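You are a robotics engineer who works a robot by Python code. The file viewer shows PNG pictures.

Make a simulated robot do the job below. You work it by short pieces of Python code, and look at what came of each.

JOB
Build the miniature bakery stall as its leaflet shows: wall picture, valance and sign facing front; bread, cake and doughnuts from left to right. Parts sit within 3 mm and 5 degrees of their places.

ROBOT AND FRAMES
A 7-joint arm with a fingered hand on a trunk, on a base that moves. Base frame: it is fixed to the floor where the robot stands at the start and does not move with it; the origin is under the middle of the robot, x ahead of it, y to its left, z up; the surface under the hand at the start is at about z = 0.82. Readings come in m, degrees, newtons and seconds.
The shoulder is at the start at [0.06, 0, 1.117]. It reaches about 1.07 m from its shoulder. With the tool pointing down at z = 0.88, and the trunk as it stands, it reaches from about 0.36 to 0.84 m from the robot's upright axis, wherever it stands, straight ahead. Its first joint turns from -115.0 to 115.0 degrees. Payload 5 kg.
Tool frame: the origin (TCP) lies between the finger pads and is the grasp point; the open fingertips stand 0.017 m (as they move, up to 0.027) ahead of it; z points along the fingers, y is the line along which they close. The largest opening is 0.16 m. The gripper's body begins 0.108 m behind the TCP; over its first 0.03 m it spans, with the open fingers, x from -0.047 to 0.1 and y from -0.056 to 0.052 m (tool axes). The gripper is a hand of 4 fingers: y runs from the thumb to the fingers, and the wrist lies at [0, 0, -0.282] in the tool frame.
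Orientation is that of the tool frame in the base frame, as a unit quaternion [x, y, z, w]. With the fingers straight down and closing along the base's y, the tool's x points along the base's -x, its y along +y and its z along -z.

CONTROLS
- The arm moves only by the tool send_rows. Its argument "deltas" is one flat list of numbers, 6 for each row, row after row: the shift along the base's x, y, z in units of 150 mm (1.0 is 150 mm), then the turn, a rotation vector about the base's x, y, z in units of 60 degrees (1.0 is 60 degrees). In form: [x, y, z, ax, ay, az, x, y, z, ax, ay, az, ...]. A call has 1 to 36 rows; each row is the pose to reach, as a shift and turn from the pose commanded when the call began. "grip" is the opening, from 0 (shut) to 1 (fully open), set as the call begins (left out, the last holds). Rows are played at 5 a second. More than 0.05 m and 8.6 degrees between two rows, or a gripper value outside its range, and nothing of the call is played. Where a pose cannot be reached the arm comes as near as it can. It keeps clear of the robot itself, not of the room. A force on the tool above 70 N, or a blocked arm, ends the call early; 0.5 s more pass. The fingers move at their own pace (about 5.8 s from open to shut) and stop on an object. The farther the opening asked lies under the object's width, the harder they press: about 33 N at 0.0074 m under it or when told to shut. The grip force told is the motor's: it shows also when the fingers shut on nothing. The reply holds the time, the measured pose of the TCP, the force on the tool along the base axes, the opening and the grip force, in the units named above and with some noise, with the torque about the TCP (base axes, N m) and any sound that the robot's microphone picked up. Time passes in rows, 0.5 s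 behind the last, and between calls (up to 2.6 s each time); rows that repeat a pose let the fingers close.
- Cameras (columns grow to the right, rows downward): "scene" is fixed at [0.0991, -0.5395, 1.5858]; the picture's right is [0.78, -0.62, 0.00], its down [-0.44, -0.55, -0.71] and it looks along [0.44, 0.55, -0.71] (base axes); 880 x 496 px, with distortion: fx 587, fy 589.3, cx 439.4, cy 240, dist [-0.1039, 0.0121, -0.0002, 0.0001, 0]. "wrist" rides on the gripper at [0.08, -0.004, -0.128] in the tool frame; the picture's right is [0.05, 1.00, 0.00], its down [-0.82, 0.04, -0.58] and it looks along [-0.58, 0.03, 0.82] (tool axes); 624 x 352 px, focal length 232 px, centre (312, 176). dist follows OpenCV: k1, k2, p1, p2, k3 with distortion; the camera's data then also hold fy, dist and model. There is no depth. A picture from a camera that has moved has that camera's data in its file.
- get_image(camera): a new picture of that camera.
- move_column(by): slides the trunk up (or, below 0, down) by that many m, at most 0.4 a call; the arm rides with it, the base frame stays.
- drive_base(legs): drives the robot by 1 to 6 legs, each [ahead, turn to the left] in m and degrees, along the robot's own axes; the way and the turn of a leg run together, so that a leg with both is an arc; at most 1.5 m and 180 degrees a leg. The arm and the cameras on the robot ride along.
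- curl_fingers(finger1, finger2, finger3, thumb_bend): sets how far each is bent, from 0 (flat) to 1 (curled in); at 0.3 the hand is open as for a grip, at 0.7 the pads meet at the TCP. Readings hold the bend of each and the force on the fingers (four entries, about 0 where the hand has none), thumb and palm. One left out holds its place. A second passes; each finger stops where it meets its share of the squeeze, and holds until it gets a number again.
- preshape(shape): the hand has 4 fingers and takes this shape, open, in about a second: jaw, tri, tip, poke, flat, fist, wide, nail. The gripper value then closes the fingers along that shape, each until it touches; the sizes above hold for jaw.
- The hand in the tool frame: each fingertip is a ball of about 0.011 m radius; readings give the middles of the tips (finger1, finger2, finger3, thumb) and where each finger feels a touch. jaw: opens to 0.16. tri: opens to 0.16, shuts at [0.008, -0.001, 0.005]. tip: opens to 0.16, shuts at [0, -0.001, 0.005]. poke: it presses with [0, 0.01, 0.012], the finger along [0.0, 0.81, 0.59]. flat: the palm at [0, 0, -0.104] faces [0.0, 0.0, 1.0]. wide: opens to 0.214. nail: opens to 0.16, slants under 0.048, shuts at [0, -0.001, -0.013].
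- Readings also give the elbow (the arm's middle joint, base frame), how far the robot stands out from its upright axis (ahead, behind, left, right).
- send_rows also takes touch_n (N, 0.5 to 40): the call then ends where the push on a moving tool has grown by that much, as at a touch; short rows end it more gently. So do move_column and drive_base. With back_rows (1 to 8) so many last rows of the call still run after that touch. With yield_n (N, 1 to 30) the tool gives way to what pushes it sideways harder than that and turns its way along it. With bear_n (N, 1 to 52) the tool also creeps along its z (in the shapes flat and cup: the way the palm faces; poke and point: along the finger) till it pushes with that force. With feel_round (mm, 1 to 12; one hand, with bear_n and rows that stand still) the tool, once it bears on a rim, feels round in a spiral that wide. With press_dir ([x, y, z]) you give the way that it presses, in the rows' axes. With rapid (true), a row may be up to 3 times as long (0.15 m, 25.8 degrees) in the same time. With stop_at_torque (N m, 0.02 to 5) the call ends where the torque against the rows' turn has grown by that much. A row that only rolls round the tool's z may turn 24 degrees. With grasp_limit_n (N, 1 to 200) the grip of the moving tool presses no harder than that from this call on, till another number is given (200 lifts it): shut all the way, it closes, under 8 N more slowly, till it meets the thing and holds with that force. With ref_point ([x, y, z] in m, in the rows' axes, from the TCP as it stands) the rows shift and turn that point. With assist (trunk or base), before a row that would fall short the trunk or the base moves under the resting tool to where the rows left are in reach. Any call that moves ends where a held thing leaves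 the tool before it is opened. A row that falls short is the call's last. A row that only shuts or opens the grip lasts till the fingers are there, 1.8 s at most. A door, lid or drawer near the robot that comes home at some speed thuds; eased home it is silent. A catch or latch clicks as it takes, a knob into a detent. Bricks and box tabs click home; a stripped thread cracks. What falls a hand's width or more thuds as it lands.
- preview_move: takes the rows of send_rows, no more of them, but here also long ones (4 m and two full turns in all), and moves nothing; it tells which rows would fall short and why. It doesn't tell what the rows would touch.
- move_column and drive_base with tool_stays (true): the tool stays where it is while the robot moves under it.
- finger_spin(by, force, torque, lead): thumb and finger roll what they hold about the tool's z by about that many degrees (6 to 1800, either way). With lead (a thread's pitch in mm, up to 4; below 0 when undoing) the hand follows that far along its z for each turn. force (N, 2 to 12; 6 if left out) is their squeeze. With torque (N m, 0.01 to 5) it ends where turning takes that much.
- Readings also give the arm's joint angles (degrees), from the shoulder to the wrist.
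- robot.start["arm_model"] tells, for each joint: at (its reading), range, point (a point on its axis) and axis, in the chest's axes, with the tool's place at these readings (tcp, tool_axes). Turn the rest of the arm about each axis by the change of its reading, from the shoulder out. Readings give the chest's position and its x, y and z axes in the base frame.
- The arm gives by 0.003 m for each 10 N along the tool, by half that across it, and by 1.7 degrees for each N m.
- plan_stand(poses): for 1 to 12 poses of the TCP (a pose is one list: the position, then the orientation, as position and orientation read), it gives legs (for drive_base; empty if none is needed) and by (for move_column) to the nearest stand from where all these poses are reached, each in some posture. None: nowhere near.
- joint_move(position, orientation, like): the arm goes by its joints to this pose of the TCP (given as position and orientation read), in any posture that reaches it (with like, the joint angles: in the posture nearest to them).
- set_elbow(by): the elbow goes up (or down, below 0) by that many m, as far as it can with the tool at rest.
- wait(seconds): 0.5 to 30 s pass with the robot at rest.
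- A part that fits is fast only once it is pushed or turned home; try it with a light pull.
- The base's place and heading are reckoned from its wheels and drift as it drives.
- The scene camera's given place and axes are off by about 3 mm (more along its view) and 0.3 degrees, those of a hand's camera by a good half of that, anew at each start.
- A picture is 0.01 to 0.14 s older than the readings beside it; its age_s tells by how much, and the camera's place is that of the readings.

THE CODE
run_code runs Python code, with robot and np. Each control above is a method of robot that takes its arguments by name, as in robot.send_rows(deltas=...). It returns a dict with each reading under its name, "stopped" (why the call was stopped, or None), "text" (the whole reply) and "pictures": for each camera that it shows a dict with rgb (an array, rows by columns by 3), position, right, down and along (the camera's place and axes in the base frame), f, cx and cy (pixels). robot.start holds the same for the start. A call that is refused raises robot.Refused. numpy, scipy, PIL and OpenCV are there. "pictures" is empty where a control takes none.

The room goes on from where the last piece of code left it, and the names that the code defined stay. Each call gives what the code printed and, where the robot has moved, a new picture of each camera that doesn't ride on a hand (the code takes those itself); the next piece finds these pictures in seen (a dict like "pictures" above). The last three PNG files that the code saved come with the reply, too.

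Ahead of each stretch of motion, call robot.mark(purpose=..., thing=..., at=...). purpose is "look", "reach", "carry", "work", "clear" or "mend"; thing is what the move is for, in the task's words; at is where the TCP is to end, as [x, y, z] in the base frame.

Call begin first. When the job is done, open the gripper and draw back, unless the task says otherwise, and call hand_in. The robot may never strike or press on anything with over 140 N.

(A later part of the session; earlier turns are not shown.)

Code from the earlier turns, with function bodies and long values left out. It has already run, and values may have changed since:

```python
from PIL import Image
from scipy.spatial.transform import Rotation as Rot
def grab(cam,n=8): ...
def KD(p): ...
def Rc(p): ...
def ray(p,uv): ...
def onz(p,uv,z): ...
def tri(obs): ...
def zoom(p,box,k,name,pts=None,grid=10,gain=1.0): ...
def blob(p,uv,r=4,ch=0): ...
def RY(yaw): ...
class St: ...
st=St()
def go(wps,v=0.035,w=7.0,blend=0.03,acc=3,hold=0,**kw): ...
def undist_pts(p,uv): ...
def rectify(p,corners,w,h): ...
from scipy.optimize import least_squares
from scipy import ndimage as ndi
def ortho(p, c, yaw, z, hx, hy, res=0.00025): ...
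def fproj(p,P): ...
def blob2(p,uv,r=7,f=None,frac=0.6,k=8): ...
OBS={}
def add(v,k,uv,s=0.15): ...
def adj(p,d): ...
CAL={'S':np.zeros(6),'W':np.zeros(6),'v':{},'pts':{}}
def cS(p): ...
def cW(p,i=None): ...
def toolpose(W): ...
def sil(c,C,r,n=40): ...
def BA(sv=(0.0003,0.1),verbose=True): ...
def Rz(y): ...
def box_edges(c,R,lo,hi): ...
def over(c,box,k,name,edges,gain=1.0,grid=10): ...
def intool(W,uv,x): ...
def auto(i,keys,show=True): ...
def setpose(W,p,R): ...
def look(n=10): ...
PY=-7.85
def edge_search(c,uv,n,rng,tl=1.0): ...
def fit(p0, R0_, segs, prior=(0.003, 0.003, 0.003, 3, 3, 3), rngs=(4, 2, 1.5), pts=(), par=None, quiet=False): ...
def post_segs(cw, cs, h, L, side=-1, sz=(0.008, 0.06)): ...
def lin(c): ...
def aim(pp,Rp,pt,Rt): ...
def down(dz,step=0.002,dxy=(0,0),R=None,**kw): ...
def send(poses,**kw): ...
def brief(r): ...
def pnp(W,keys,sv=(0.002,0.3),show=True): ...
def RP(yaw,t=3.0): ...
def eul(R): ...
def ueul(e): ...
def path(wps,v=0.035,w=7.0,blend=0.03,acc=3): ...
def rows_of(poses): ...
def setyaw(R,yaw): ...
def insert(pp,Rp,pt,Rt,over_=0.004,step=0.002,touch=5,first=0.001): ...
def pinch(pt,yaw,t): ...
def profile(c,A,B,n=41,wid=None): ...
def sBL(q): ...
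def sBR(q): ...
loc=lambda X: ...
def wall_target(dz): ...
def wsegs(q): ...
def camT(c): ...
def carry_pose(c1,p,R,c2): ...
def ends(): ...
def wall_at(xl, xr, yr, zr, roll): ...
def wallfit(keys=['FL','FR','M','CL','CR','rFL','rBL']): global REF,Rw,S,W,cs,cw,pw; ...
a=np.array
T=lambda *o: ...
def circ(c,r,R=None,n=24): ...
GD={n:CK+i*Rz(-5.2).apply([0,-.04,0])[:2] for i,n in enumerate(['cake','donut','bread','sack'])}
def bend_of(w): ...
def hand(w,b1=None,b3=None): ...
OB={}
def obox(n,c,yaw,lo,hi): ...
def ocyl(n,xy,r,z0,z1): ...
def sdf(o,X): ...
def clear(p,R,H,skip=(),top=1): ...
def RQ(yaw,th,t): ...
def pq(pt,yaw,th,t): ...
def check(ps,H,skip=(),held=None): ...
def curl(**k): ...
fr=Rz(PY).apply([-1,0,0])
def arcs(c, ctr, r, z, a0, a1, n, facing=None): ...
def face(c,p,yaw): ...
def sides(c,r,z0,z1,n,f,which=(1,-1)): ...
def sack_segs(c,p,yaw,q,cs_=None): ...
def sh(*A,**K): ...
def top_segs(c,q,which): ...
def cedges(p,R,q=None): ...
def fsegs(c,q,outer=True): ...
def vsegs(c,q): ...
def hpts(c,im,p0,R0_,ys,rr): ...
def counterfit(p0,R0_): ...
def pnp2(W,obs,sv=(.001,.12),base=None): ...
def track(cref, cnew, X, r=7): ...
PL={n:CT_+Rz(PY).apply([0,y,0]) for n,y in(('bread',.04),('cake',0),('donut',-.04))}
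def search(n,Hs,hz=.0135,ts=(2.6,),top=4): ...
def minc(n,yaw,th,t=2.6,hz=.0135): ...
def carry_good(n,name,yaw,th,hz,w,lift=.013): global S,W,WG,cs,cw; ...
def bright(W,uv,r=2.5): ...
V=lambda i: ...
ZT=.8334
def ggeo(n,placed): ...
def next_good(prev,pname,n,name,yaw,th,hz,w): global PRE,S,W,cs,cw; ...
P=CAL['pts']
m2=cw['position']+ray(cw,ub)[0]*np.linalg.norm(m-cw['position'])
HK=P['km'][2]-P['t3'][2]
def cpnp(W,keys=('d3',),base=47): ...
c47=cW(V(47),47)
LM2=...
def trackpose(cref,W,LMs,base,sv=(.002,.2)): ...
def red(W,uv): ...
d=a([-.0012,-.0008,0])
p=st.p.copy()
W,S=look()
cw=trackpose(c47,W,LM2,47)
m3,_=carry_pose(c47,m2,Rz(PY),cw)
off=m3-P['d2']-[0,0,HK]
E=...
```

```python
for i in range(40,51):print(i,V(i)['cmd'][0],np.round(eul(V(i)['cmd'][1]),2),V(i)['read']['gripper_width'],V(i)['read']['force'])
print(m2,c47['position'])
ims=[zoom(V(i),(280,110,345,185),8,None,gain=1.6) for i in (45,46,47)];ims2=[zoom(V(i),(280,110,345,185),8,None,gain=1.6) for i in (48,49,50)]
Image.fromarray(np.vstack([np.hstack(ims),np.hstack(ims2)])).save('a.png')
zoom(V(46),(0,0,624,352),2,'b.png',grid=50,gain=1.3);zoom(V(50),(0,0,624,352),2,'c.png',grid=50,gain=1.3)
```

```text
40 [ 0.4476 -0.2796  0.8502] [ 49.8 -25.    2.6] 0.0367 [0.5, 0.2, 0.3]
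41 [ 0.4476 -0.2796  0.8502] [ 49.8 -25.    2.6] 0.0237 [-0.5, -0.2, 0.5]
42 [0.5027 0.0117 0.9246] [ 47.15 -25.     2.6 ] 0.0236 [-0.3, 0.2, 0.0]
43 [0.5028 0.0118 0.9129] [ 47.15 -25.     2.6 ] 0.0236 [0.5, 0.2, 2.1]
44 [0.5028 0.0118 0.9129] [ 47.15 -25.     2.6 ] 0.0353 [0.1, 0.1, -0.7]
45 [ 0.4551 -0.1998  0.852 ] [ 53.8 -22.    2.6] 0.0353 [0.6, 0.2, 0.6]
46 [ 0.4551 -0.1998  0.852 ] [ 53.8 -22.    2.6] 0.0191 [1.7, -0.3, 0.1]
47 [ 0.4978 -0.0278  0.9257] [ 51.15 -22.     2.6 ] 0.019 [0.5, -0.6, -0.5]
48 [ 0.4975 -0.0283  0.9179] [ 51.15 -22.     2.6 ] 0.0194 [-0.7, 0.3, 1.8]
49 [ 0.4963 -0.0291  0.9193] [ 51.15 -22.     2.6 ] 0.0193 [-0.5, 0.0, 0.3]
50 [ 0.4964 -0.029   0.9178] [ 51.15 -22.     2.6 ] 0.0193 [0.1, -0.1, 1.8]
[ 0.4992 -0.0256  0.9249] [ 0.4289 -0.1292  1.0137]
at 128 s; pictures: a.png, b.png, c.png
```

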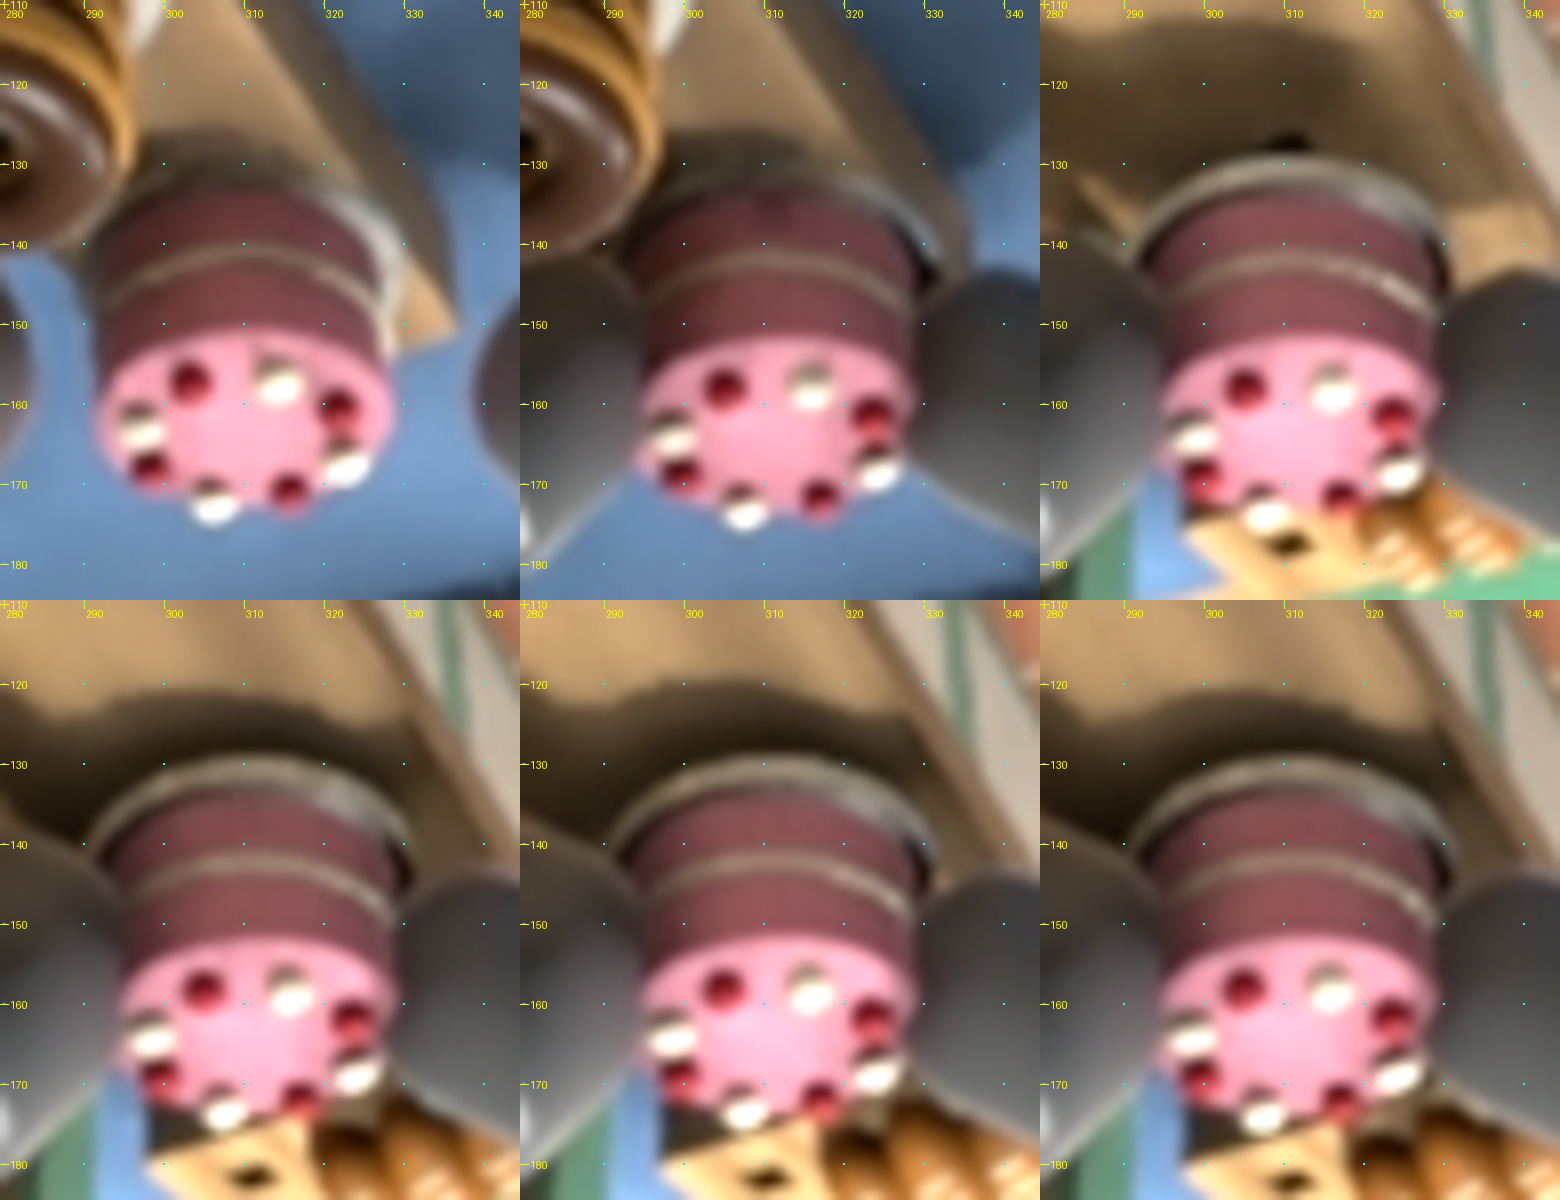

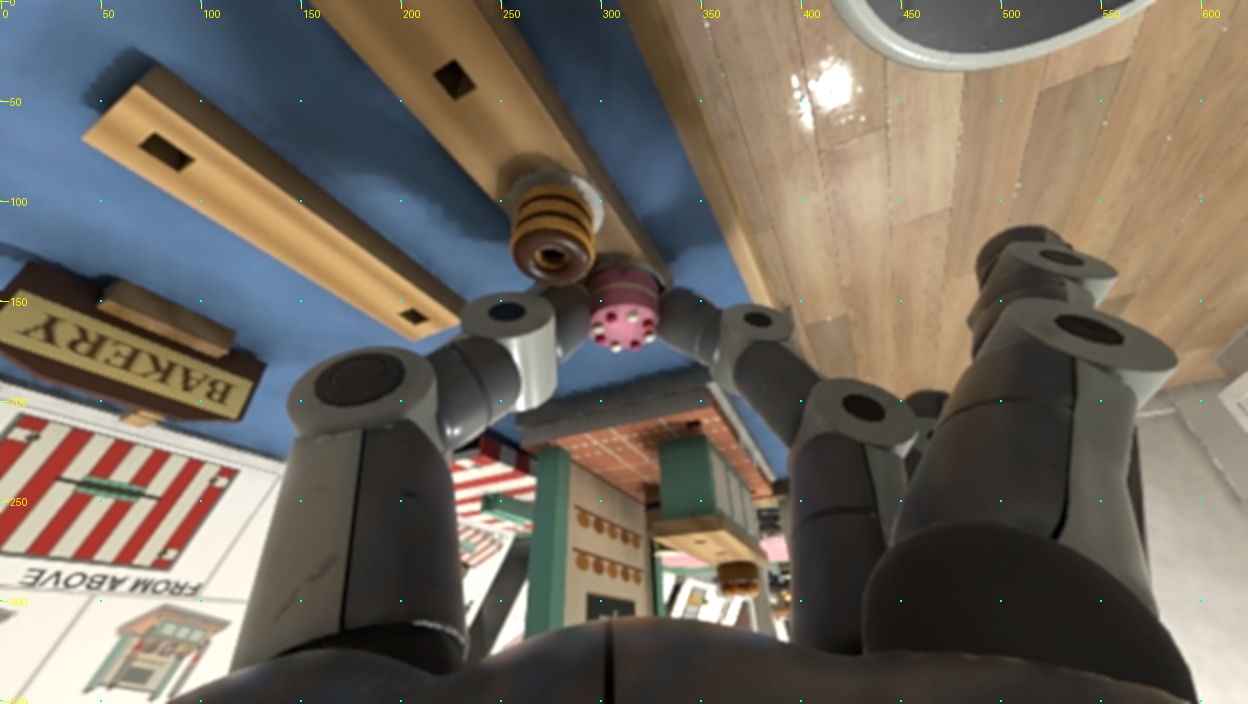

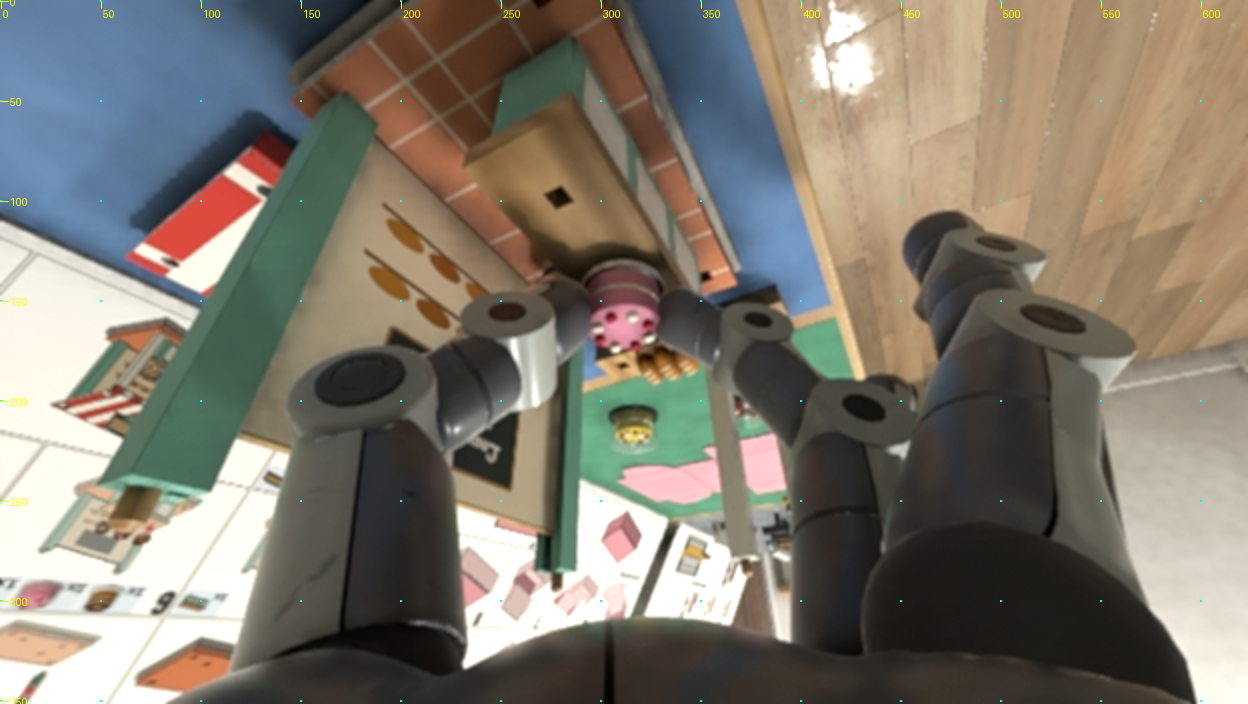

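```python
print({k:v for k,v in P.items()})
print(LM2)
def trk(A,B,uv,r=5,ch=None):
    Y=lambda c:c['f32']@a([.299,.587,.114] if ch is None else ch,np.float32)
    g=np.arange(-r,r+.1,.5);G=np.stack(np.meshgrid(g,g),-1).reshape(-1,2)+uv
    t=ndi.map_coordinates(Y(A),[G[:,1],G[:,0]],order=3,mode='nearest');t=(t-t.mean())/t.std();I=ndi.spline_filter(Y(B))
    def f(s):
        v=ndi.map_coordinates(I,[G[:,1]+s[1],G[:,0]+s[0]],order=3,prefilter=False,mode='nearest');return (v-v.mean())/v.std()-t
    s0=min([(i,j) for i in range(-3,4) for j in range(-3,4)],key=lambda s:(f(s)**2).sum())
    s=least_squares(f,a(s0,float)+.01);return np.round(s.x,2),round(float(np.std(s.fun)),2)
for nm,uv,r_ in [('bread hole',(227,39),12),('donut',(275,128),10),('tray corner',(333,150),4),('rack hole',(207,158),8),('rack hole2',(83,76),14),('FR',(346,212),6),('berry1',(303,157),3.5),('berry2',(322,160),3),('berry3',(315.5,170.5),3),('berry4',(297.5,168),3)]:
    print(nm,trk(V(45),V(46),a(uv),r_))
for nm,uv,r_ in [('berry1',(305,158),3.5),('berry2',(323.3,161),3),('berry3',(316.5,171),2.5),('berry4',(299,168.5),2.5),('band',(310,142),4)]:
    print(nm,[trk(V(46),V(j),a(uv),r_) for j in (47,48,49,50)])
```

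```text
{'BL': array([0.5804, 0.0355, 0.8422]), 'BR': array([ 0.5608, -0.1071,  0.8421]), 'CL': array([0.5048, 0.0136, 0.8422]), 'CR': array([ 0.4939, -0.0657,  0.8422]), 'FL': array([0.4974, 0.0469, 0.8422]), 'FR': array([ 0.4776, -0.0959,  0.8422]), 'M': array([ 0.5472, -0.0023,  0.8422]), 'bm': array([ 0.4493, -0.2771,  0.8529]), 'c1': array([ 0.5342, -0.2253,  0.8821]), 'c2': array([ 0.5303, -0.2651,  0.882 ]), 'c3': array([ 0.527 , -0.3049,  0.8821]), 'd1': array([0.5041, 0.0136, 0.8942]), 'd2': array([ 0.4989, -0.0261,  0.8941]), 'd3': array([ 0.4938, -0.0658,  0.8942]), 'dm': array([ 0.4526, -0.2381,  0.8542]), 'g3BL': array([0.5646, 0.1153, 0.9693]), 'g3BR': array([0.5634, 0.101 , 0.9693]), 'g3FL': array([0.5504, 0.1165, 0.9693]), 'g3FR': array([0.5493, 0.1024, 0.9693]), 'hL': array([ 0.5334, -0.2254,  0.8306]), 'hR': array([ 0.5267, -0.3052,  0.8307]), 'k4': array([0.5908, 0.1059, 0.8338]), 'km': array([ 0.4564, -0.1983,  0.8514]), 'rBL': array([0.7199, 0.0272, 0.8404]), 'rBR': array([ 0.7062, -0.1191,  0.8403]), 'rFL': array([0.6363, 0.0334, 0.8399]), 'rFR': array([ 0.6233, -0.11  ,  0.84  ]), 't3': array([ 0.4493, -0.2777,  0.8335]), 't4': array([ 0.4451, -0.3175,  0.8335]), 'w1BL': array([0.4962, 0.1209, 0.9693]), 'w1BR': array([0.495 , 0.1084, 0.9693]), 'w1FL': array([0.4838, 0.1217, 0.9693]), 'w1FR': array([0.4827, 0.1093, 0.9693]), 'w2BL': array([0.53  , 0.1177, 0.9693]), 'w2BR': array([0.5288, 0.1052, 0.9693]), 'w2FL': array([0.5175, 0.1187, 0.9693]), 'w2FR': array([0.5165, 0.1061, 0.9693])}
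[array([ 0.4938, -0.0658,  0.8942]), array([ 0.5608, -0.1071,  0.9761]), array([0.5908, 0.1059, 0.8338]), array([0.4974, 0.0469, 0.8422]), array([0.5804, 0.0355, 0.9762]), array([ 0.5084, -0.089 ,  0.8941]), array([ 0.4728, -0.0841,  0.8941]), array([ 0.5345, -0.0885,  0.8421]), array([ 0.5182, -0.1004,  0.8421]), array([ 0.5384, -0.0602,  0.8421]), array([ 0.4734, -0.0225,  0.8421]), array([0.4773, 0.0057, 0.8421])]
bread hole (array([0.7 , 0.03]), 0.05)
donut (array([ 0.58, -0.  ]), 0.14)
tray corner (array([-6.85, -1.96]), 0.66)
rack hole (array([0.51, 0.05]), 0.06)
rack hole2 (array([0.92, 0.02]), 0.03)
FR (array([0.49, 0.13]), 0.09)
berry1 (array([1.88, 0.76]), 0.18)
berry2 (array([1.93, 0.91]), 0.62)
berry3 (array([1.38, 0.75]), 0.11)
berry4 (array([1.27, 0.82]), 0.13)
berry1 [(array([ 0.09, -0.  ]), 0.04), (array([-0.08,  0.18]), 0.1), (array([-0.17,  0.09]), 0.07), (array([-0.14,  0.02]), 0.06)]
berry2 [(array([0.08, 0.08]), 0.09), (array([-0.03,  0.4 ]), 0.12), (array([-0.04,  0.28]), 0.14), (array([-0.01,  0.28]), 0.1)]
berry3 [(array([ 0.07, -0.01]), 0.13), (array([-0.05,  0.16]), 0.18), (array([-0.08,  0.13]), 0.15), (array([-0.03,  0.31]), 0.19)]
berry4 [(array([-0.2 , -0.06]), 0.18), (array([-0.29,  0.07]), 0.16), (array([-0.41,  0.  ]), 0.2), (array([-0.27,  0.04]), 0.13)]
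band [(array([-1.22,  0.03]), 0.46), (array([0.89, 0.32]), 0.36), (array([1.4 , 0.05]), 0.4), (array([1.47, 0.19]), 0.33)]
at 128 s; pictures: none, as the robot has not moved
```

```python
print(sorted(CAL['v'].keys()))
c45=cW(V(45),45)
LM45=[P['t3'],P['dm'],P['hL'],P['hR'],P['FR']]
c46=trackpose(c45,V(46),LM45,45)
c48=trackpose(c47,V(48),LM2,47);c50=trackpose(c47,V(50),LM2,47)
peg=np.r_[P['km'][:2],ZT-.0055]
for nm,c in (('47',c47),('48',c48),('50',c50)):
    q,Rq=carry_pose(c46,peg,Rz(-5.2),c);print(nm,(q-P['d2'])*1e3,Rq.as_euler('zyx',degrees=True))
print('tray line',P['t4'],P['t3'],P['dm'],P['km'],np.degrees(np.arctan2(*(P['km']-P['t4'])[:2])), np.degrees(np.arctan2(*(P['d1']-P['d3'])[:2])))
print({k:v for k,v in OBS.items() if k[1] in('km','d2','d3')})
for (v,k),o in OBS.items():
    if k in('km','d2','d3') and v!='S':print(v,k,np.round(fproj(cW(V(v),v),P[k])[0]-o[0],2))
E=[]
for k in('d2','d3'):E+=box_edges(P[k],Rz(PY),(-.0032,-.0032,0),(.0032,.0032,0))
Image.fromarray(np.hstack([over(c,(265,80,335,140),11,None,E,gain=1.8) for c in (c47,c50)])).save('a.png')
```

```text
[0, 1, 2, 3, 4, 5, 6, 11, 12, 16, 30, 32, 34, 39, 40, 42, 45, 47]
pnp [-0.14  0.11  0.07] [-0.06  0.07  0.02] res [0.04 0.04 0.03 0.02 0.03]
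tcp-cmd [-1.04 -0.1  -0.11]
pnp [-0.51  1.15  0.86] [-0.03 -0.01  0.03] res [ 0.13  0.03  0.12  0.11  0.34  0.18  0.45  0.03  0.04 10.62  0.01  0.04]
tcp-cmd [ 0.54  0.78 -0.13]
pnp [-0.65  0.99  0.63] [-0.08 -0.02  0.05] res [0.18 0.12 0.18 0.11 0.35 0.61 0.9  0.13 0.22 7.82 0.02 0.06]
tcp-cmd [ 0.44  0.43 -0.24]
47 [ 0.6173 -0.0845  6.9665] [-7.8661  0.0291  0.0291]
48 [ 1.5004  0.1384 -0.3496] [-7.8409  0.0351 -0.0086]
50 [ 0.2964 -0.9237 -0.5524] [-7.8208  0.0463 -0.052 ]
tray line [ 0.4451 -0.3175  0.8335] [ 0.4493 -0.2777  0.8335] [ 0.4526 -0.2381  0.8542] [ 0.4564 -0.1983  0.8514] 5.413389759620772 7.401245881305044
{('S', 'd2'): (array([432.1617, 255.4423]), 0.12), ('S', 'd3'): (array([445.0747, 271.2367]), 0.12), (42, 'd2'): (array([275.4741,  89.7395]), 0.15), (42, 'd3'): (array([221.0163,  30.5328]), 0.15), (45, 'km'): (array([309.8, 164. ]), 0.25), ('S', 'km'): (array([481.4, 354.1]), 0.2), (1, 'km'): (array([290.05,  36.3 ]), 0.3), (32, 'km'): (array([423.3,  20.3]), 0.5), (47, 'd3'): (array([279.0938,  88.732 ]), 0.15), (47, 'd2'): (array([311. , 129.2]), 0.6)}
42 d2 [0.03 0.05]
42 d3 [-0.05  0.03]
45 km [0.09 0.04]
1 km [0.07 0.07]
32 km [-0.32  0.01]
47 d3 [ 0.05 -0.03]
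47 d2 [-0.65  0.64]
at 128 s; pictures: a.png
```

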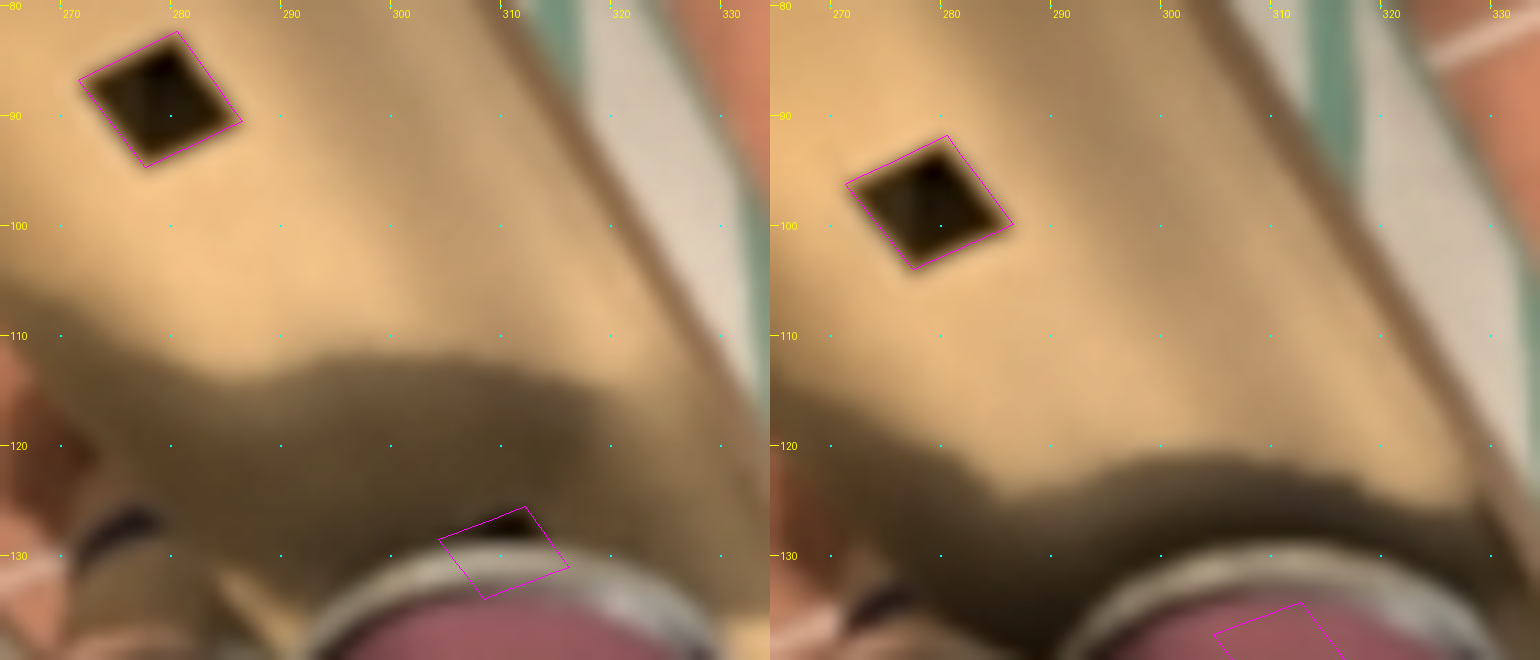

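```python
p=st.p.copy();d=a([-.00045,.00085,0]);ax=np.r_[P['d2'][:2],p[2]]
D=Rz(1.8);p2=ax+D.apply(p-ax)+d;R2=D*st.R
robot.mark(purpose='mend',thing='cake',at=list(p2+[0,0,-.0054]))
r=send([(p+[0,0,.0012]+d*.3,st.R),(p2+[0,0,.0015],R2)])
r=send([(np.r_[p2[:2],z],st.R) for z in (.9183,.917,.915,.913,.9115,.910)],touch_n=3)
W,S=look(); cw=trackpose(c47,W,LM2,47);q,Rq=carry_pose(c46,peg,Rz(-5.2),cw);print((q-P['d2'])*1e3,Rq.as_euler('zyx',degrees=True))
E=[]
for z,r_ in [(0,.013),(.010,.013)]:E+=circ(PL['cake']+[0,0,z],r_)
over(cw,(260,90,365,200),6,'a.png',E,gain=1.6)
```

```text
t 129.1 stop None cmd [ 0.4961 -0.0282  0.9193] pos [0.4963, -0.0281, 0.9194] zyx [ 55.1 -10.9  19.3] F [-0.4, 0.8, 0.3] T [-0.01, 0.01, 0.0] w 0.0193 [0.0, 14.5, 0.0, 0.0, 14.6, 0.0]
   > touch: [-, [-0.0002, 0.012, 0.006], -, [0.0014, -0.0132, 0.0042]]
t 130.9 stop stopped in row 6: the force on the tool changed by as much as was aske cmd [ 0.4961 -0.0282  0.9126] pos [0.4957, -0.0274, 0.9131] zyx [ 55.1 -10.9  19.3] F [0.0, -0.3, 1.1] T [0.01, 0.0, 0.02] w 0.0196 [0.1, 16.1, 0.0, 0.1, 15.0, 0.0]
   > touch: [-, [-0.0003, 0.012, 0.0075], -, [0.001, -0.013, 0.0047]]
view 51 rep-cmd [-0.4 -1.3 -0.2]
pnp [-0.95  1.44 -0.02] [-0.15 -0.14 -0.13] res [1.6  0.07 0.27 0.54 0.54 1.77 4.37 0.1  0.13 9.24 0.2  0.16]
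tcp-cmd [0.16 0.13 0.35]
[-0.4783 -0.3584 -5.2522] [-6.0117  0.263   0.0086]
at 131 s; pictures: scene, a.png
```

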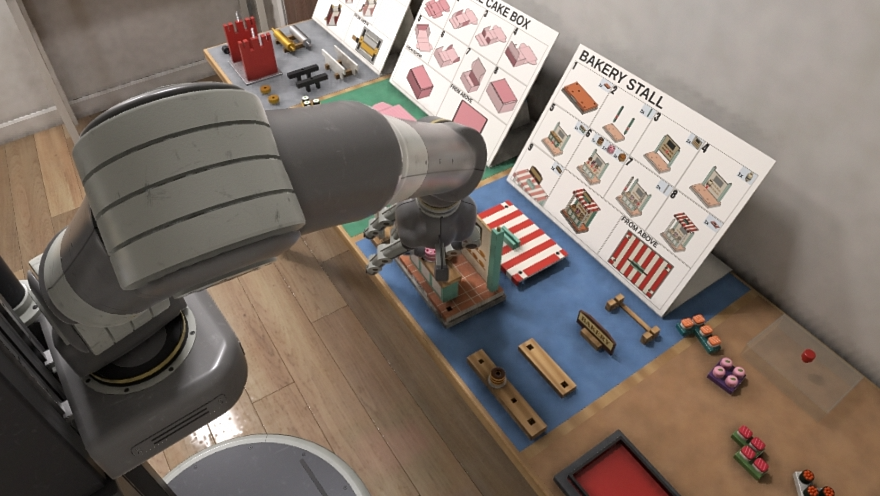

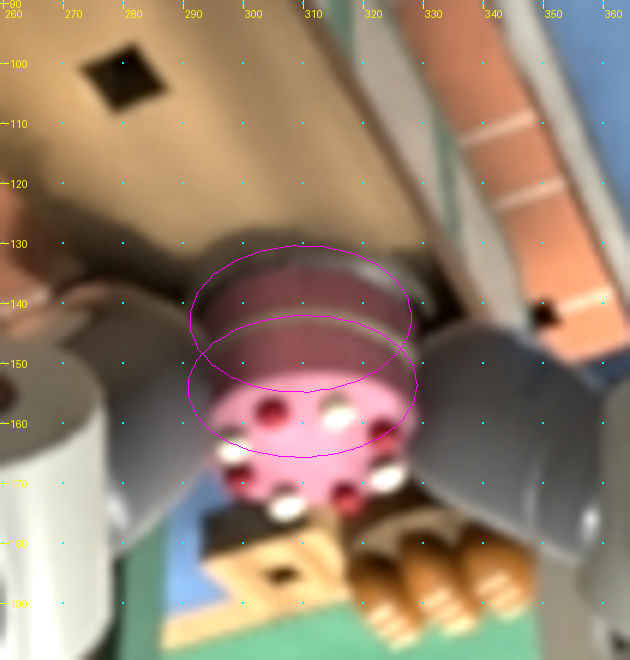

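```python
ggeo('cake',True)
for yaw in(45,50,55,59):
  for th in(-22,-25):
    hp,hR=pq(PL['donut']+[0,0,.0145],yaw+PY,th,2.6)
    print(yaw,th,[clear(hp,hR,hand(w,b,b),skip=('counter',),top=2) for w,b in((.019,.1),(.034,.03))])
```

```text
45 -22 [[(5.6, 'cake', 'f22'), (22.1, 'BR', 'th0')], [(4.6, 'cake', 'f22'), (20.9, 'BR', 'th1')]]
45 -25 [[(5.6, 'cake', 'f22'), (24.4, 'BR', 'th0')], [(4.7, 'cake', 'f22'), (22.9, 'BR', 'th1')]]
50 -22 [[(7.4, 'cake', 'f22'), (16.5, 'BR', 'th0')], [(7.1, 'cake', 'f22'), (15.5, 'BR', 'th1')]]
50 -25 [[(7.4, 'cake', 'f22'), (18.8, 'BR', 'th0')], [(7.1, 'cake', 'f22'), (17.6, 'BR', 'th1')]]
55 -22 [[(9.1, 'cake', 'f22'), (11.1, 'BR', 'th0')], [(9.5, 'cake', 'f22'), (9.6, 'BR', 'th0')]]
55 -25 [[(9.1, 'cake', 'f22'), (13.3, 'BR', 'th0')], [(9.5, 'cake', 'f22'), (12.0, 'BR', 'th0')]]
59 -22 [[(6.8, 'BR', 'th0'), (10.6, 'cake', 'f22')], [(4.9, 'BR', 'th0'), (11.4, 'cake', 'f22')]]
59 -25 [[(8.9, 'BR', 'th0'), (10.6, 'cake', 'f22')], [(7.2, 'BR', 'th0'), (11.4, 'cake', 'f22')]]
at 131 s; pictures: none, as the robot has not moved
```

```python
GD['donut']=a([.4527,-.238])-.0007*Rz(52-5.2).apply([0,1,0])[:2]
next_good('cake','cake','donut','doughnuts',52,-22,.0145,.034)
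```

```text
rows 17 least clearance (6.9, 'BR', 'th0', 0) reach True
t 132.6 stop None cmd [ 0.4961 -0.0282  0.9126] pos [0.4958, -0.0274, 0.9128] zyx [ 55.2 -10.9  19.2] F [0.1, -0.1, -0.3] T [0.0, -0.01, 0.01] w 0.0337 [0.1, 0.0, 0.1, 0.0, 0.0, 0.0]
   > mean force: [-0.03, -0.08, 0.47]
view 52 rep-cmd [-0.4 -1.2 -0.4]
t 136.1 stop None cmd [ 0.4521 -0.24    0.8525] pos [0.4526, -0.2401, 0.8517] zyx [ 49.3 -12.9  18. ] F [0.4, -0.5, 0.9] T [0.01, -0.02, -0.02] w 0.0337 [0.1, 0.0, 0.1, 0.1, 0.0, 0.0]
view 53 rep-cmd [ 0.6 -1.5 -0.9]
pnp [-0.48  0.67  0.11] [0.02 0.01 0.01] res [0.01]
at 136 s; pictures: scene, a.png, b.png, c.png
```

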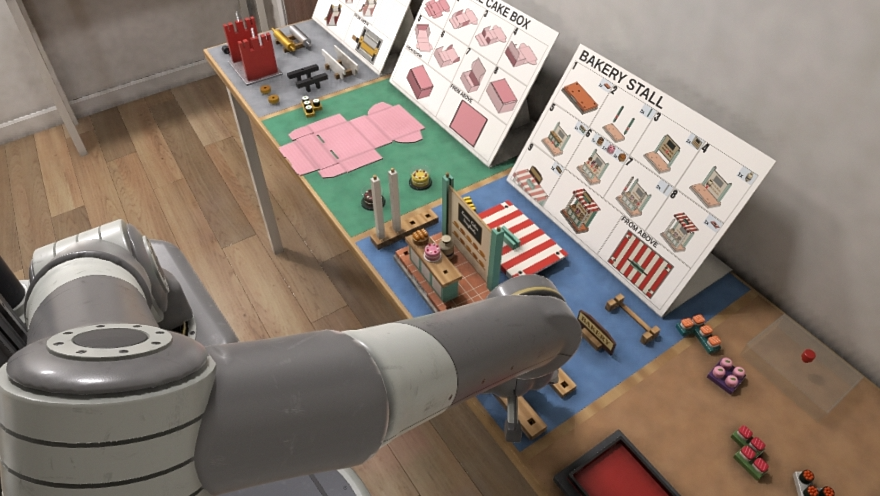

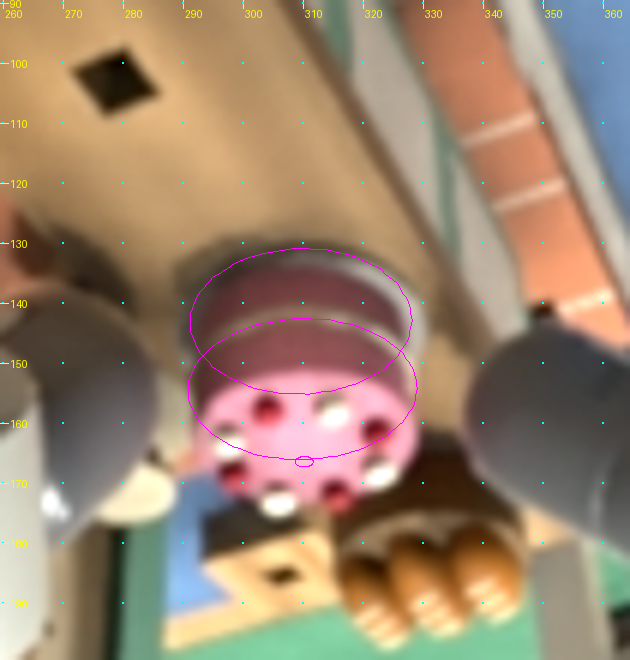

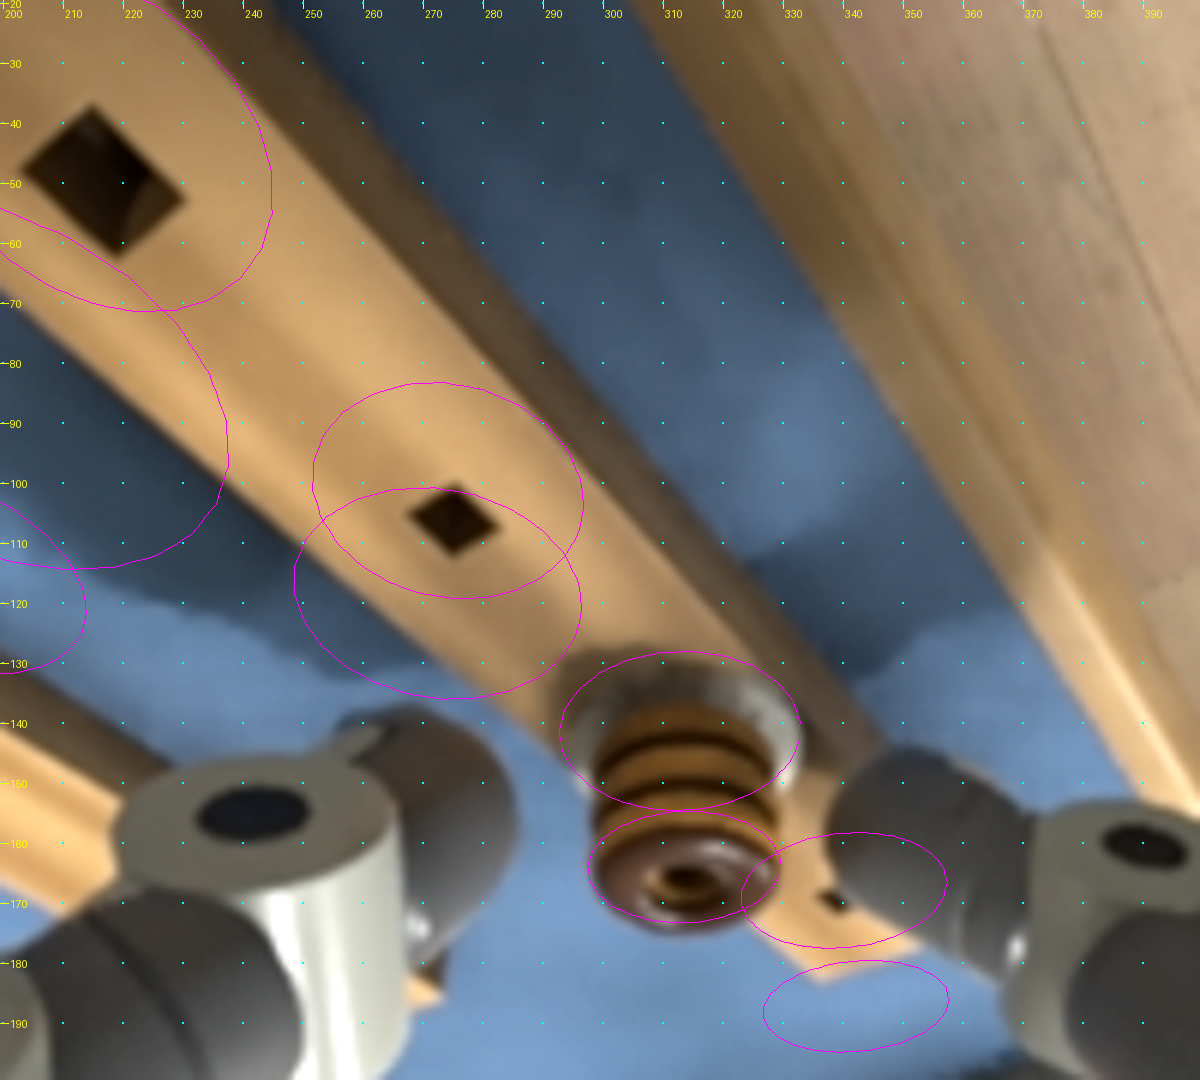

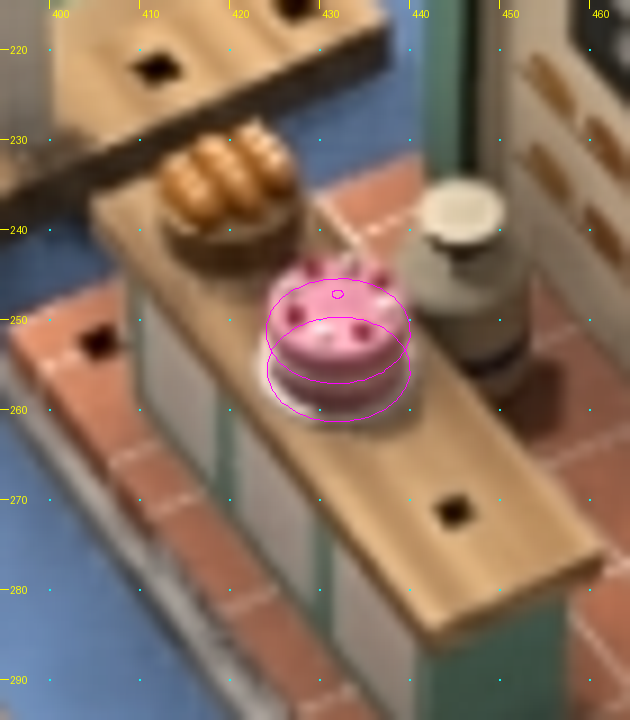

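```python
W=V(53);c=cW(W)
def hole_c(W,c,X,h,yaw,rng=(5,2,1.5)):
    sg=lambda q:[(c,(s*q[0],-q[0]*.6,0),(s*q[0],q[0]*.6,0),4) for s in(-1,1)]+[(c,(-q[0]*.6,s*q[0],0),(q[0]*.6,s*q[0],0),4) for s in(-1,1)]
    p,R=fit(X,Rz(yaw),sg,prior=(.003,.003,1e-6,1e-3,1e-3,1),rngs=rng,par=[(h,.0005)],quiet=True);return fproj(c,p)[0],fit.par[0]
u3=blob2(W,(275,106),11);u4=hole_c(W,c,onz(c,a([217,50.]),ZT)[0],.0043,-5.3,(2,1.5));u1=blob2(W,(338,169.5),4.5)
print(u3,hole_c(W,c,onz(c,u3,ZT)[0],.0032,-5.3,(2,1.5)),u4,u1)
add(53,'t3',hole_c(W,c,onz(c,u3,ZT)[0],.0032,-5.3,(2,1.5))[0]);add(53,'t4',u4[0],.2);add(53,'dm',(313.6,167.0),.4)
BA(verbose=('t3','t4','dm','km','d1','d2','d3'));P=CAL['pts'];print(np.round(CAL['v'][53][:3]*1e3,2),np.degrees(CAL['v'][53][3:]))
c53=pnp2(W,[(P['t3'],OBS[(53,'t3')][0],.15),(P['t4'],u4[0],.2),(P['dm'],a((313.6,167.0)),.4)],sv=(.002,.2))
def tcp_of(W,c2):
    c0=cW(W);Rt=Rot.from_matrix(Rc(c2).T@Rc(c0));return c2['position']+Rt.apply(W['cmd'][0]-c0['position']),Rt*W['cmd'][1]
tp,tR=tcp_of(W,c53);print((tp-st.p)*1e3)
t2=2*P['t3']-P['t4'];print(t2,P['dm'])
print('in hand yaw frame',Rz(46.8).inv().apply(P['dm']-tp-tR.apply([0,0,.005]))*1e3)
E=circ(np.r_[P['dm'][:2],ZT+.0015],.0138)+circ(np.r_[P['dm'][:2],ZT+.018],.0105)
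for k,h in(('t3',.0032),('t4',.0043)):E+=box_edges(P[k],Rz(-5.3),(-h,-h,0),(h,h,0))
E+=box_edges(np.r_[P['km'][:2],ZT],Rz(-5.3),(-.0032,-.0032,0),(.0032,.0032,0))
over(c53,(200,30,360,190),7,'a.png',E,gain=1.6)
```

```text
[275.0409 106.4759] (array([275.1843, 106.3637]), np.float64(0.0033944315812259925)) (array([216.8274,  50.4792]), np.float64(0.004483011688324167)) [339.8312 168.3576]
cost 107.75848174720429 n 280
S [ 2.7   0.63 -4.95] [ 0.03 -0.1  -0.08] +- [1.34 1.24 0.78] [0.07 0.08 0.06]
W [-0.33 -0.47 -0.15] [ 0.03 -0.17  0.14] +- [0.22 0.3  0.33] [0.06 0.05 0.05]
0 [ 0.1  -0.03  0.08] [ 0.    0.05 -0.  ]
1 [ 0.09 -0.32 -0.07] [ 0.03 -0.02  0.17]
2 [-0.03 -0.12 -0.06] [ 0.02  0.08 -0.1 ]
3 [ 0.24 -0.01 -0.01] [-0.04  0.03 -0.02]
4 [0.2  0.31 0.04] [ 0.01 -0.03 -0.04]
5 [-0.35  0.18  0.01] [ 0.08  0.15 -0.03]
6 [-0.77  0.16  0.21] [0.03 0.11 0.28]
11 [-0.15  0.04  0.46] [ 0.13 -0.03 -0.07]
12 [ 0.1  -0.12 -0.05] [-0.04 -0.11 -0.  ]
16 [-0.1  -0.26  0.13] [-0.19 -0.02  0.18]
30 [ 0.54 -0.22  0.11] [-0.04 -0.15 -0.03]
32 [-0.18  0.11 -0.29] [-0.02 -0.1  -0.05]
34 [ 0.04  0.08 -0.8 ] [0.01 0.03 0.04]
39 [-0.24  0.14  0.12] [ 0.01  0.09 -0.02]
40 [-0.32  0.82  0.31] [ 0.2  -0.03  0.12]
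42 [-0.01  0.5  -0.  ] [ 0.01 -0.17  0.07]
45 [ 1.08 -0.28 -0.12] [-0.03 -0.05 -0.12]
47 [ 0.4  -0.27 -0.01] [-0.1  -0.05 -0.07]
53 [-0.14 -0.46 -0.27] [-0.07  0.11 -0.07]
d1 [0.5041 0.0136 0.8942] [0.3 0.3 0.5] max px 0.53
d2 [ 0.4989 -0.0261  0.8942] [0.3 0.3 0.5] max px 0.97
d3 [ 0.4938 -0.0657  0.8942] [0.3 0.3 0.5] max px 0.11
dm [ 0.4527 -0.2381  0.8541] [0.3 0.4 0.5] max px 0.25
km [ 0.4564 -0.1982  0.8514] [0.3 0.3 0.5] max px 0.31
t3 [ 0.4494 -0.2773  0.833 ] [0.4 0.3 0.6] max px 0.2
t4 [ 0.4455 -0.3172  0.833 ] [0.4 0.3 0.6] max px 0.3
[-0.14 -0.46 -0.27] [-0.0679  0.1074 -0.0738]
pnp [-0.15 -0.78 -0.41] [ 0.08  0.12 -0.12] res [0.17 0.17 0.27]
[-0.0573 -0.7776 -0.2717]
[ 0.4533 -0.2373  0.8329] [ 0.4527 -0.2381  0.8541]
in hand yaw frame [0.5182 1.127  6.5098]
at 136 s; pictures: a.png
```

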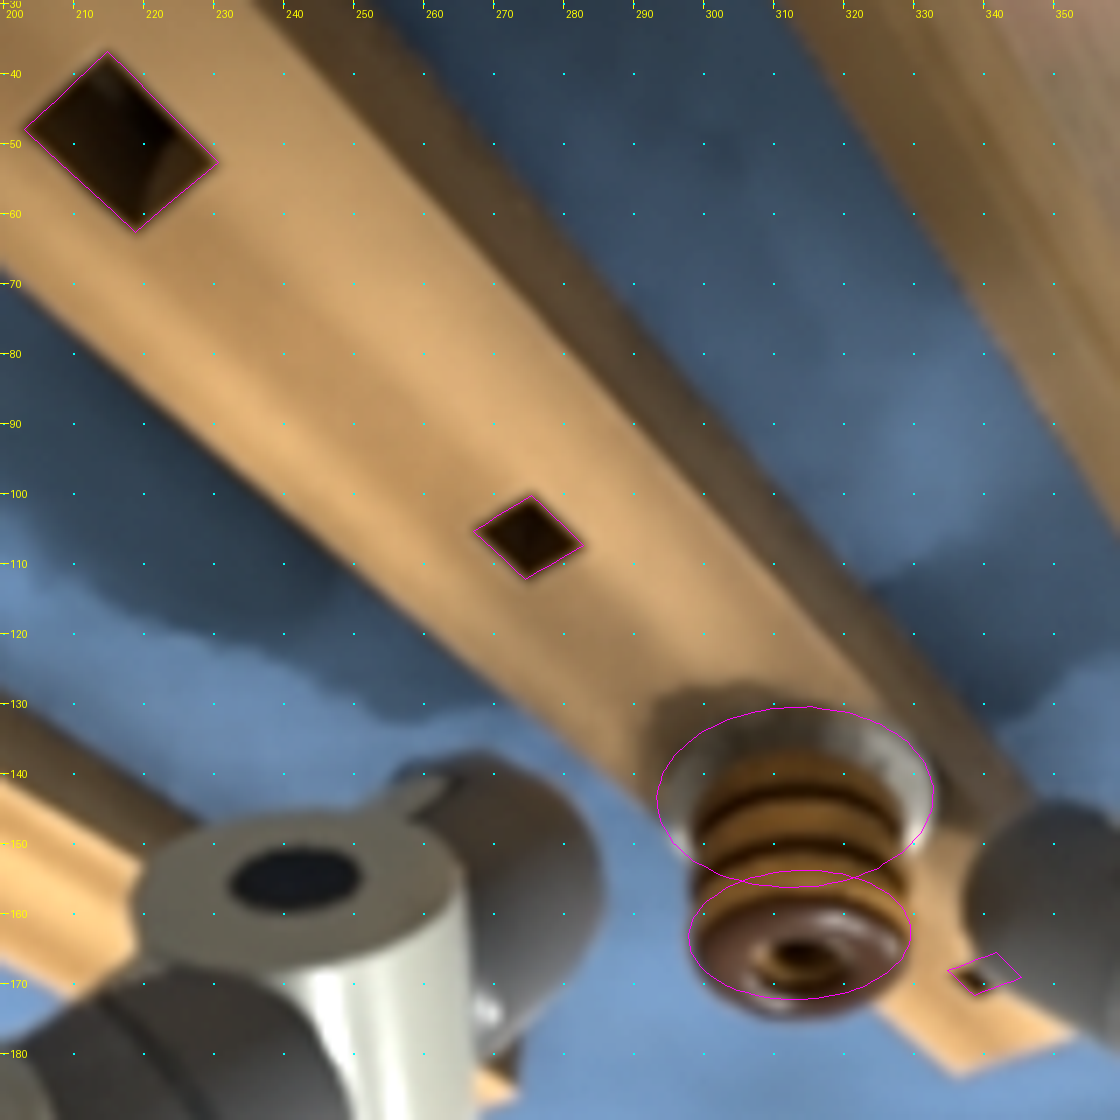

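```python
hz=.0145;lift=.02
gp=st.p+Rz(46.8).apply([.0005,.0012,0])
hp,hR=pq(PL['donut']+[0,0,hz+lift],52-7.5,-22,2.6)
OB.pop('donut',None)
robot.mark(purpose='reach',thing='doughnuts',at=list(gp))
r=send([(gp,st.R)]*2,grip=0.0,grasp_limit_n=15);print(r['fingertips'])
WG,_=look()
Image.fromarray(np.hstack([zoom(V(53),(265,95,350,190),8,None,gain=1.6),zoom(WG,(265,95,350,190),8,None,gain=1.6)])).save('b.png')
for nm,uv,r_ in [('t3',(275,106),9),('t4',(217,50),15),('top',(313.6,166),5),('mid',(313.6,147),6),('corner',(336,182),4)]:print(nm,trk(V(53),WG,a(uv),r_))
```

```text
t 137.0 stop None cmd [ 0.4516 -0.2388  0.8525] pos [0.4524, -0.2387, 0.8526] zyx [ 49.3 -12.9  18. ] F [0.1, 0.0, 1.3] T [0.01, 0.03, 0.02] w 0.0167 [0.0, 2.1, 0.0, 0.1, 1.7, 0.0]
   > touch: [-, [0.0019, 0.0121, 0.0089], -, [-0.001, -0.0109, 0.0055]]
[[0.0299, 0.1211, -0.0116], [0.0005, 0.0201, 0.0078], [-0.0299, 0.1235, -0.0154], [-0.0001, -0.022, 0.0042]]
view 54 rep-cmd [ 0.6 -0.7  0.5]
t3 (array([-2.07, -2.18]), 0.12)
t4 (array([-2.89, -3.1 ]), 0.06)
top (array([-1.85, -1.88]), 0.2)
mid (array([-1.26, -1.9 ]), 0.2)
corner (array([-1.34, -1.28]), 0.03)
at 137 s; pictures: scene, b.png
```

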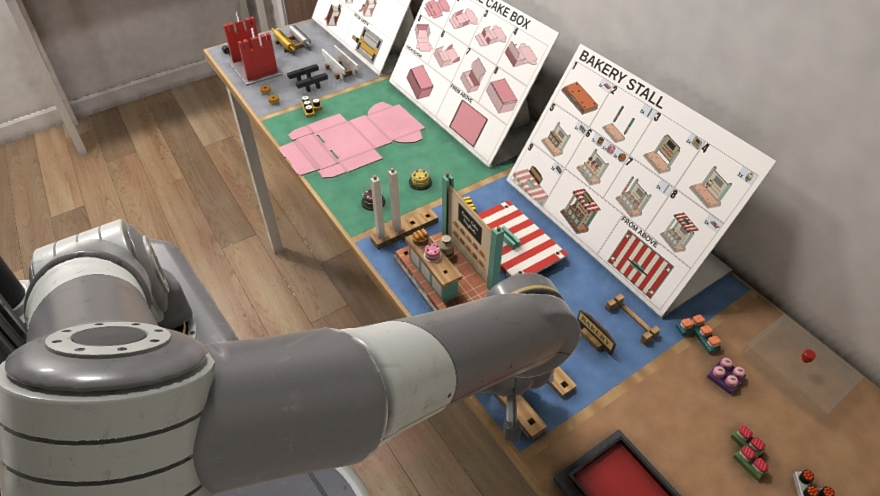

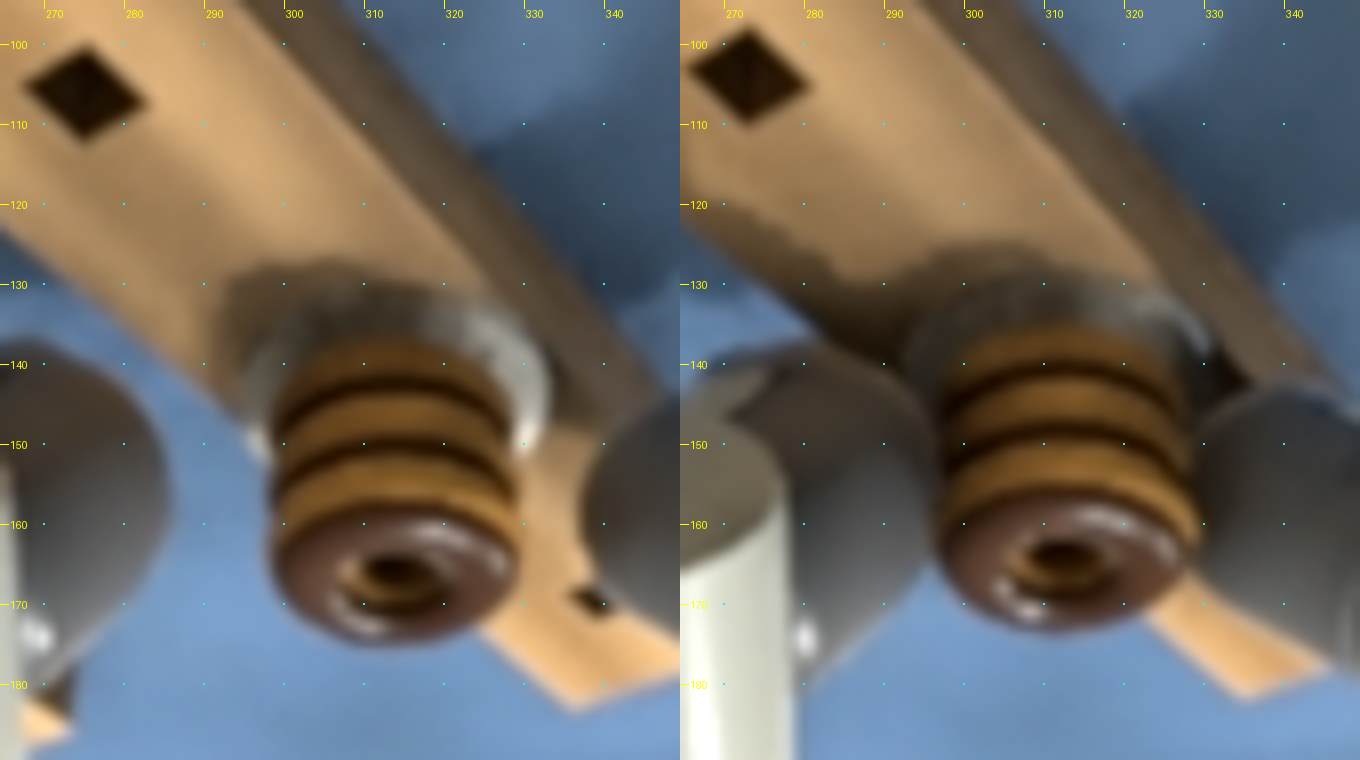

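```python
g=robot.get_image(camera='wrist');print(g['text'][:600])
WG2,_=look()
for nm,uv,r_ in [('t3',(273,104),9),('top',(311.6,164),5),('mid',(312,145),6)]:print(nm,trk(WG,WG2,a(uv),r_))
wps=[(st.p+[0,0,.10],st.R,.045),(hp+fr*.008+[0,-.02,.025],hR,.03),(hp+[0,0,.01],hR,.006),(hp,hR)]
ps=path(wps,v=.028)
c_,ok=check(ps,hand(.017,.1,.1),skip=('tray',));c_2,ok=check(ps,hand(.017,.3,.3),skip=('tray',))
for p,R in ps:print(p)
```

```text
taken
view 55 rep-cmd [ 0.6 -0.7  0.5]
t3 (array([ 0., -0.]), 0.01)
top (array([-0., -0.]), 0.01)
mid (array([-0.01,  0.  ]), 0.02)
rows 13 least clearance (12.6, 'cake', 'f22', 12) reach True
rows 13 least clearance (12.6, 'cake', 'f22', 12) reach True
[ 0.4516 -0.2388  0.8594]
[ 0.4516 -0.2388  0.873 ]
[ 0.4516 -0.2388  0.8935]
[ 0.4518 -0.2377  0.9208]
[ 0.4545 -0.2251  0.9442]
[ 0.4599 -0.2005  0.9537]
[ 0.4657 -0.1739  0.955 ]
[ 0.4714 -0.1472  0.956 ]
[ 0.4772 -0.1205  0.957 ]
[ 0.4834 -0.094   0.9565]
[ 0.4891 -0.0757  0.95  ]
[ 0.4925 -0.0675  0.9401]
[ 0.4926 -0.0673  0.9333]
at 137 s; pictures: scene
```

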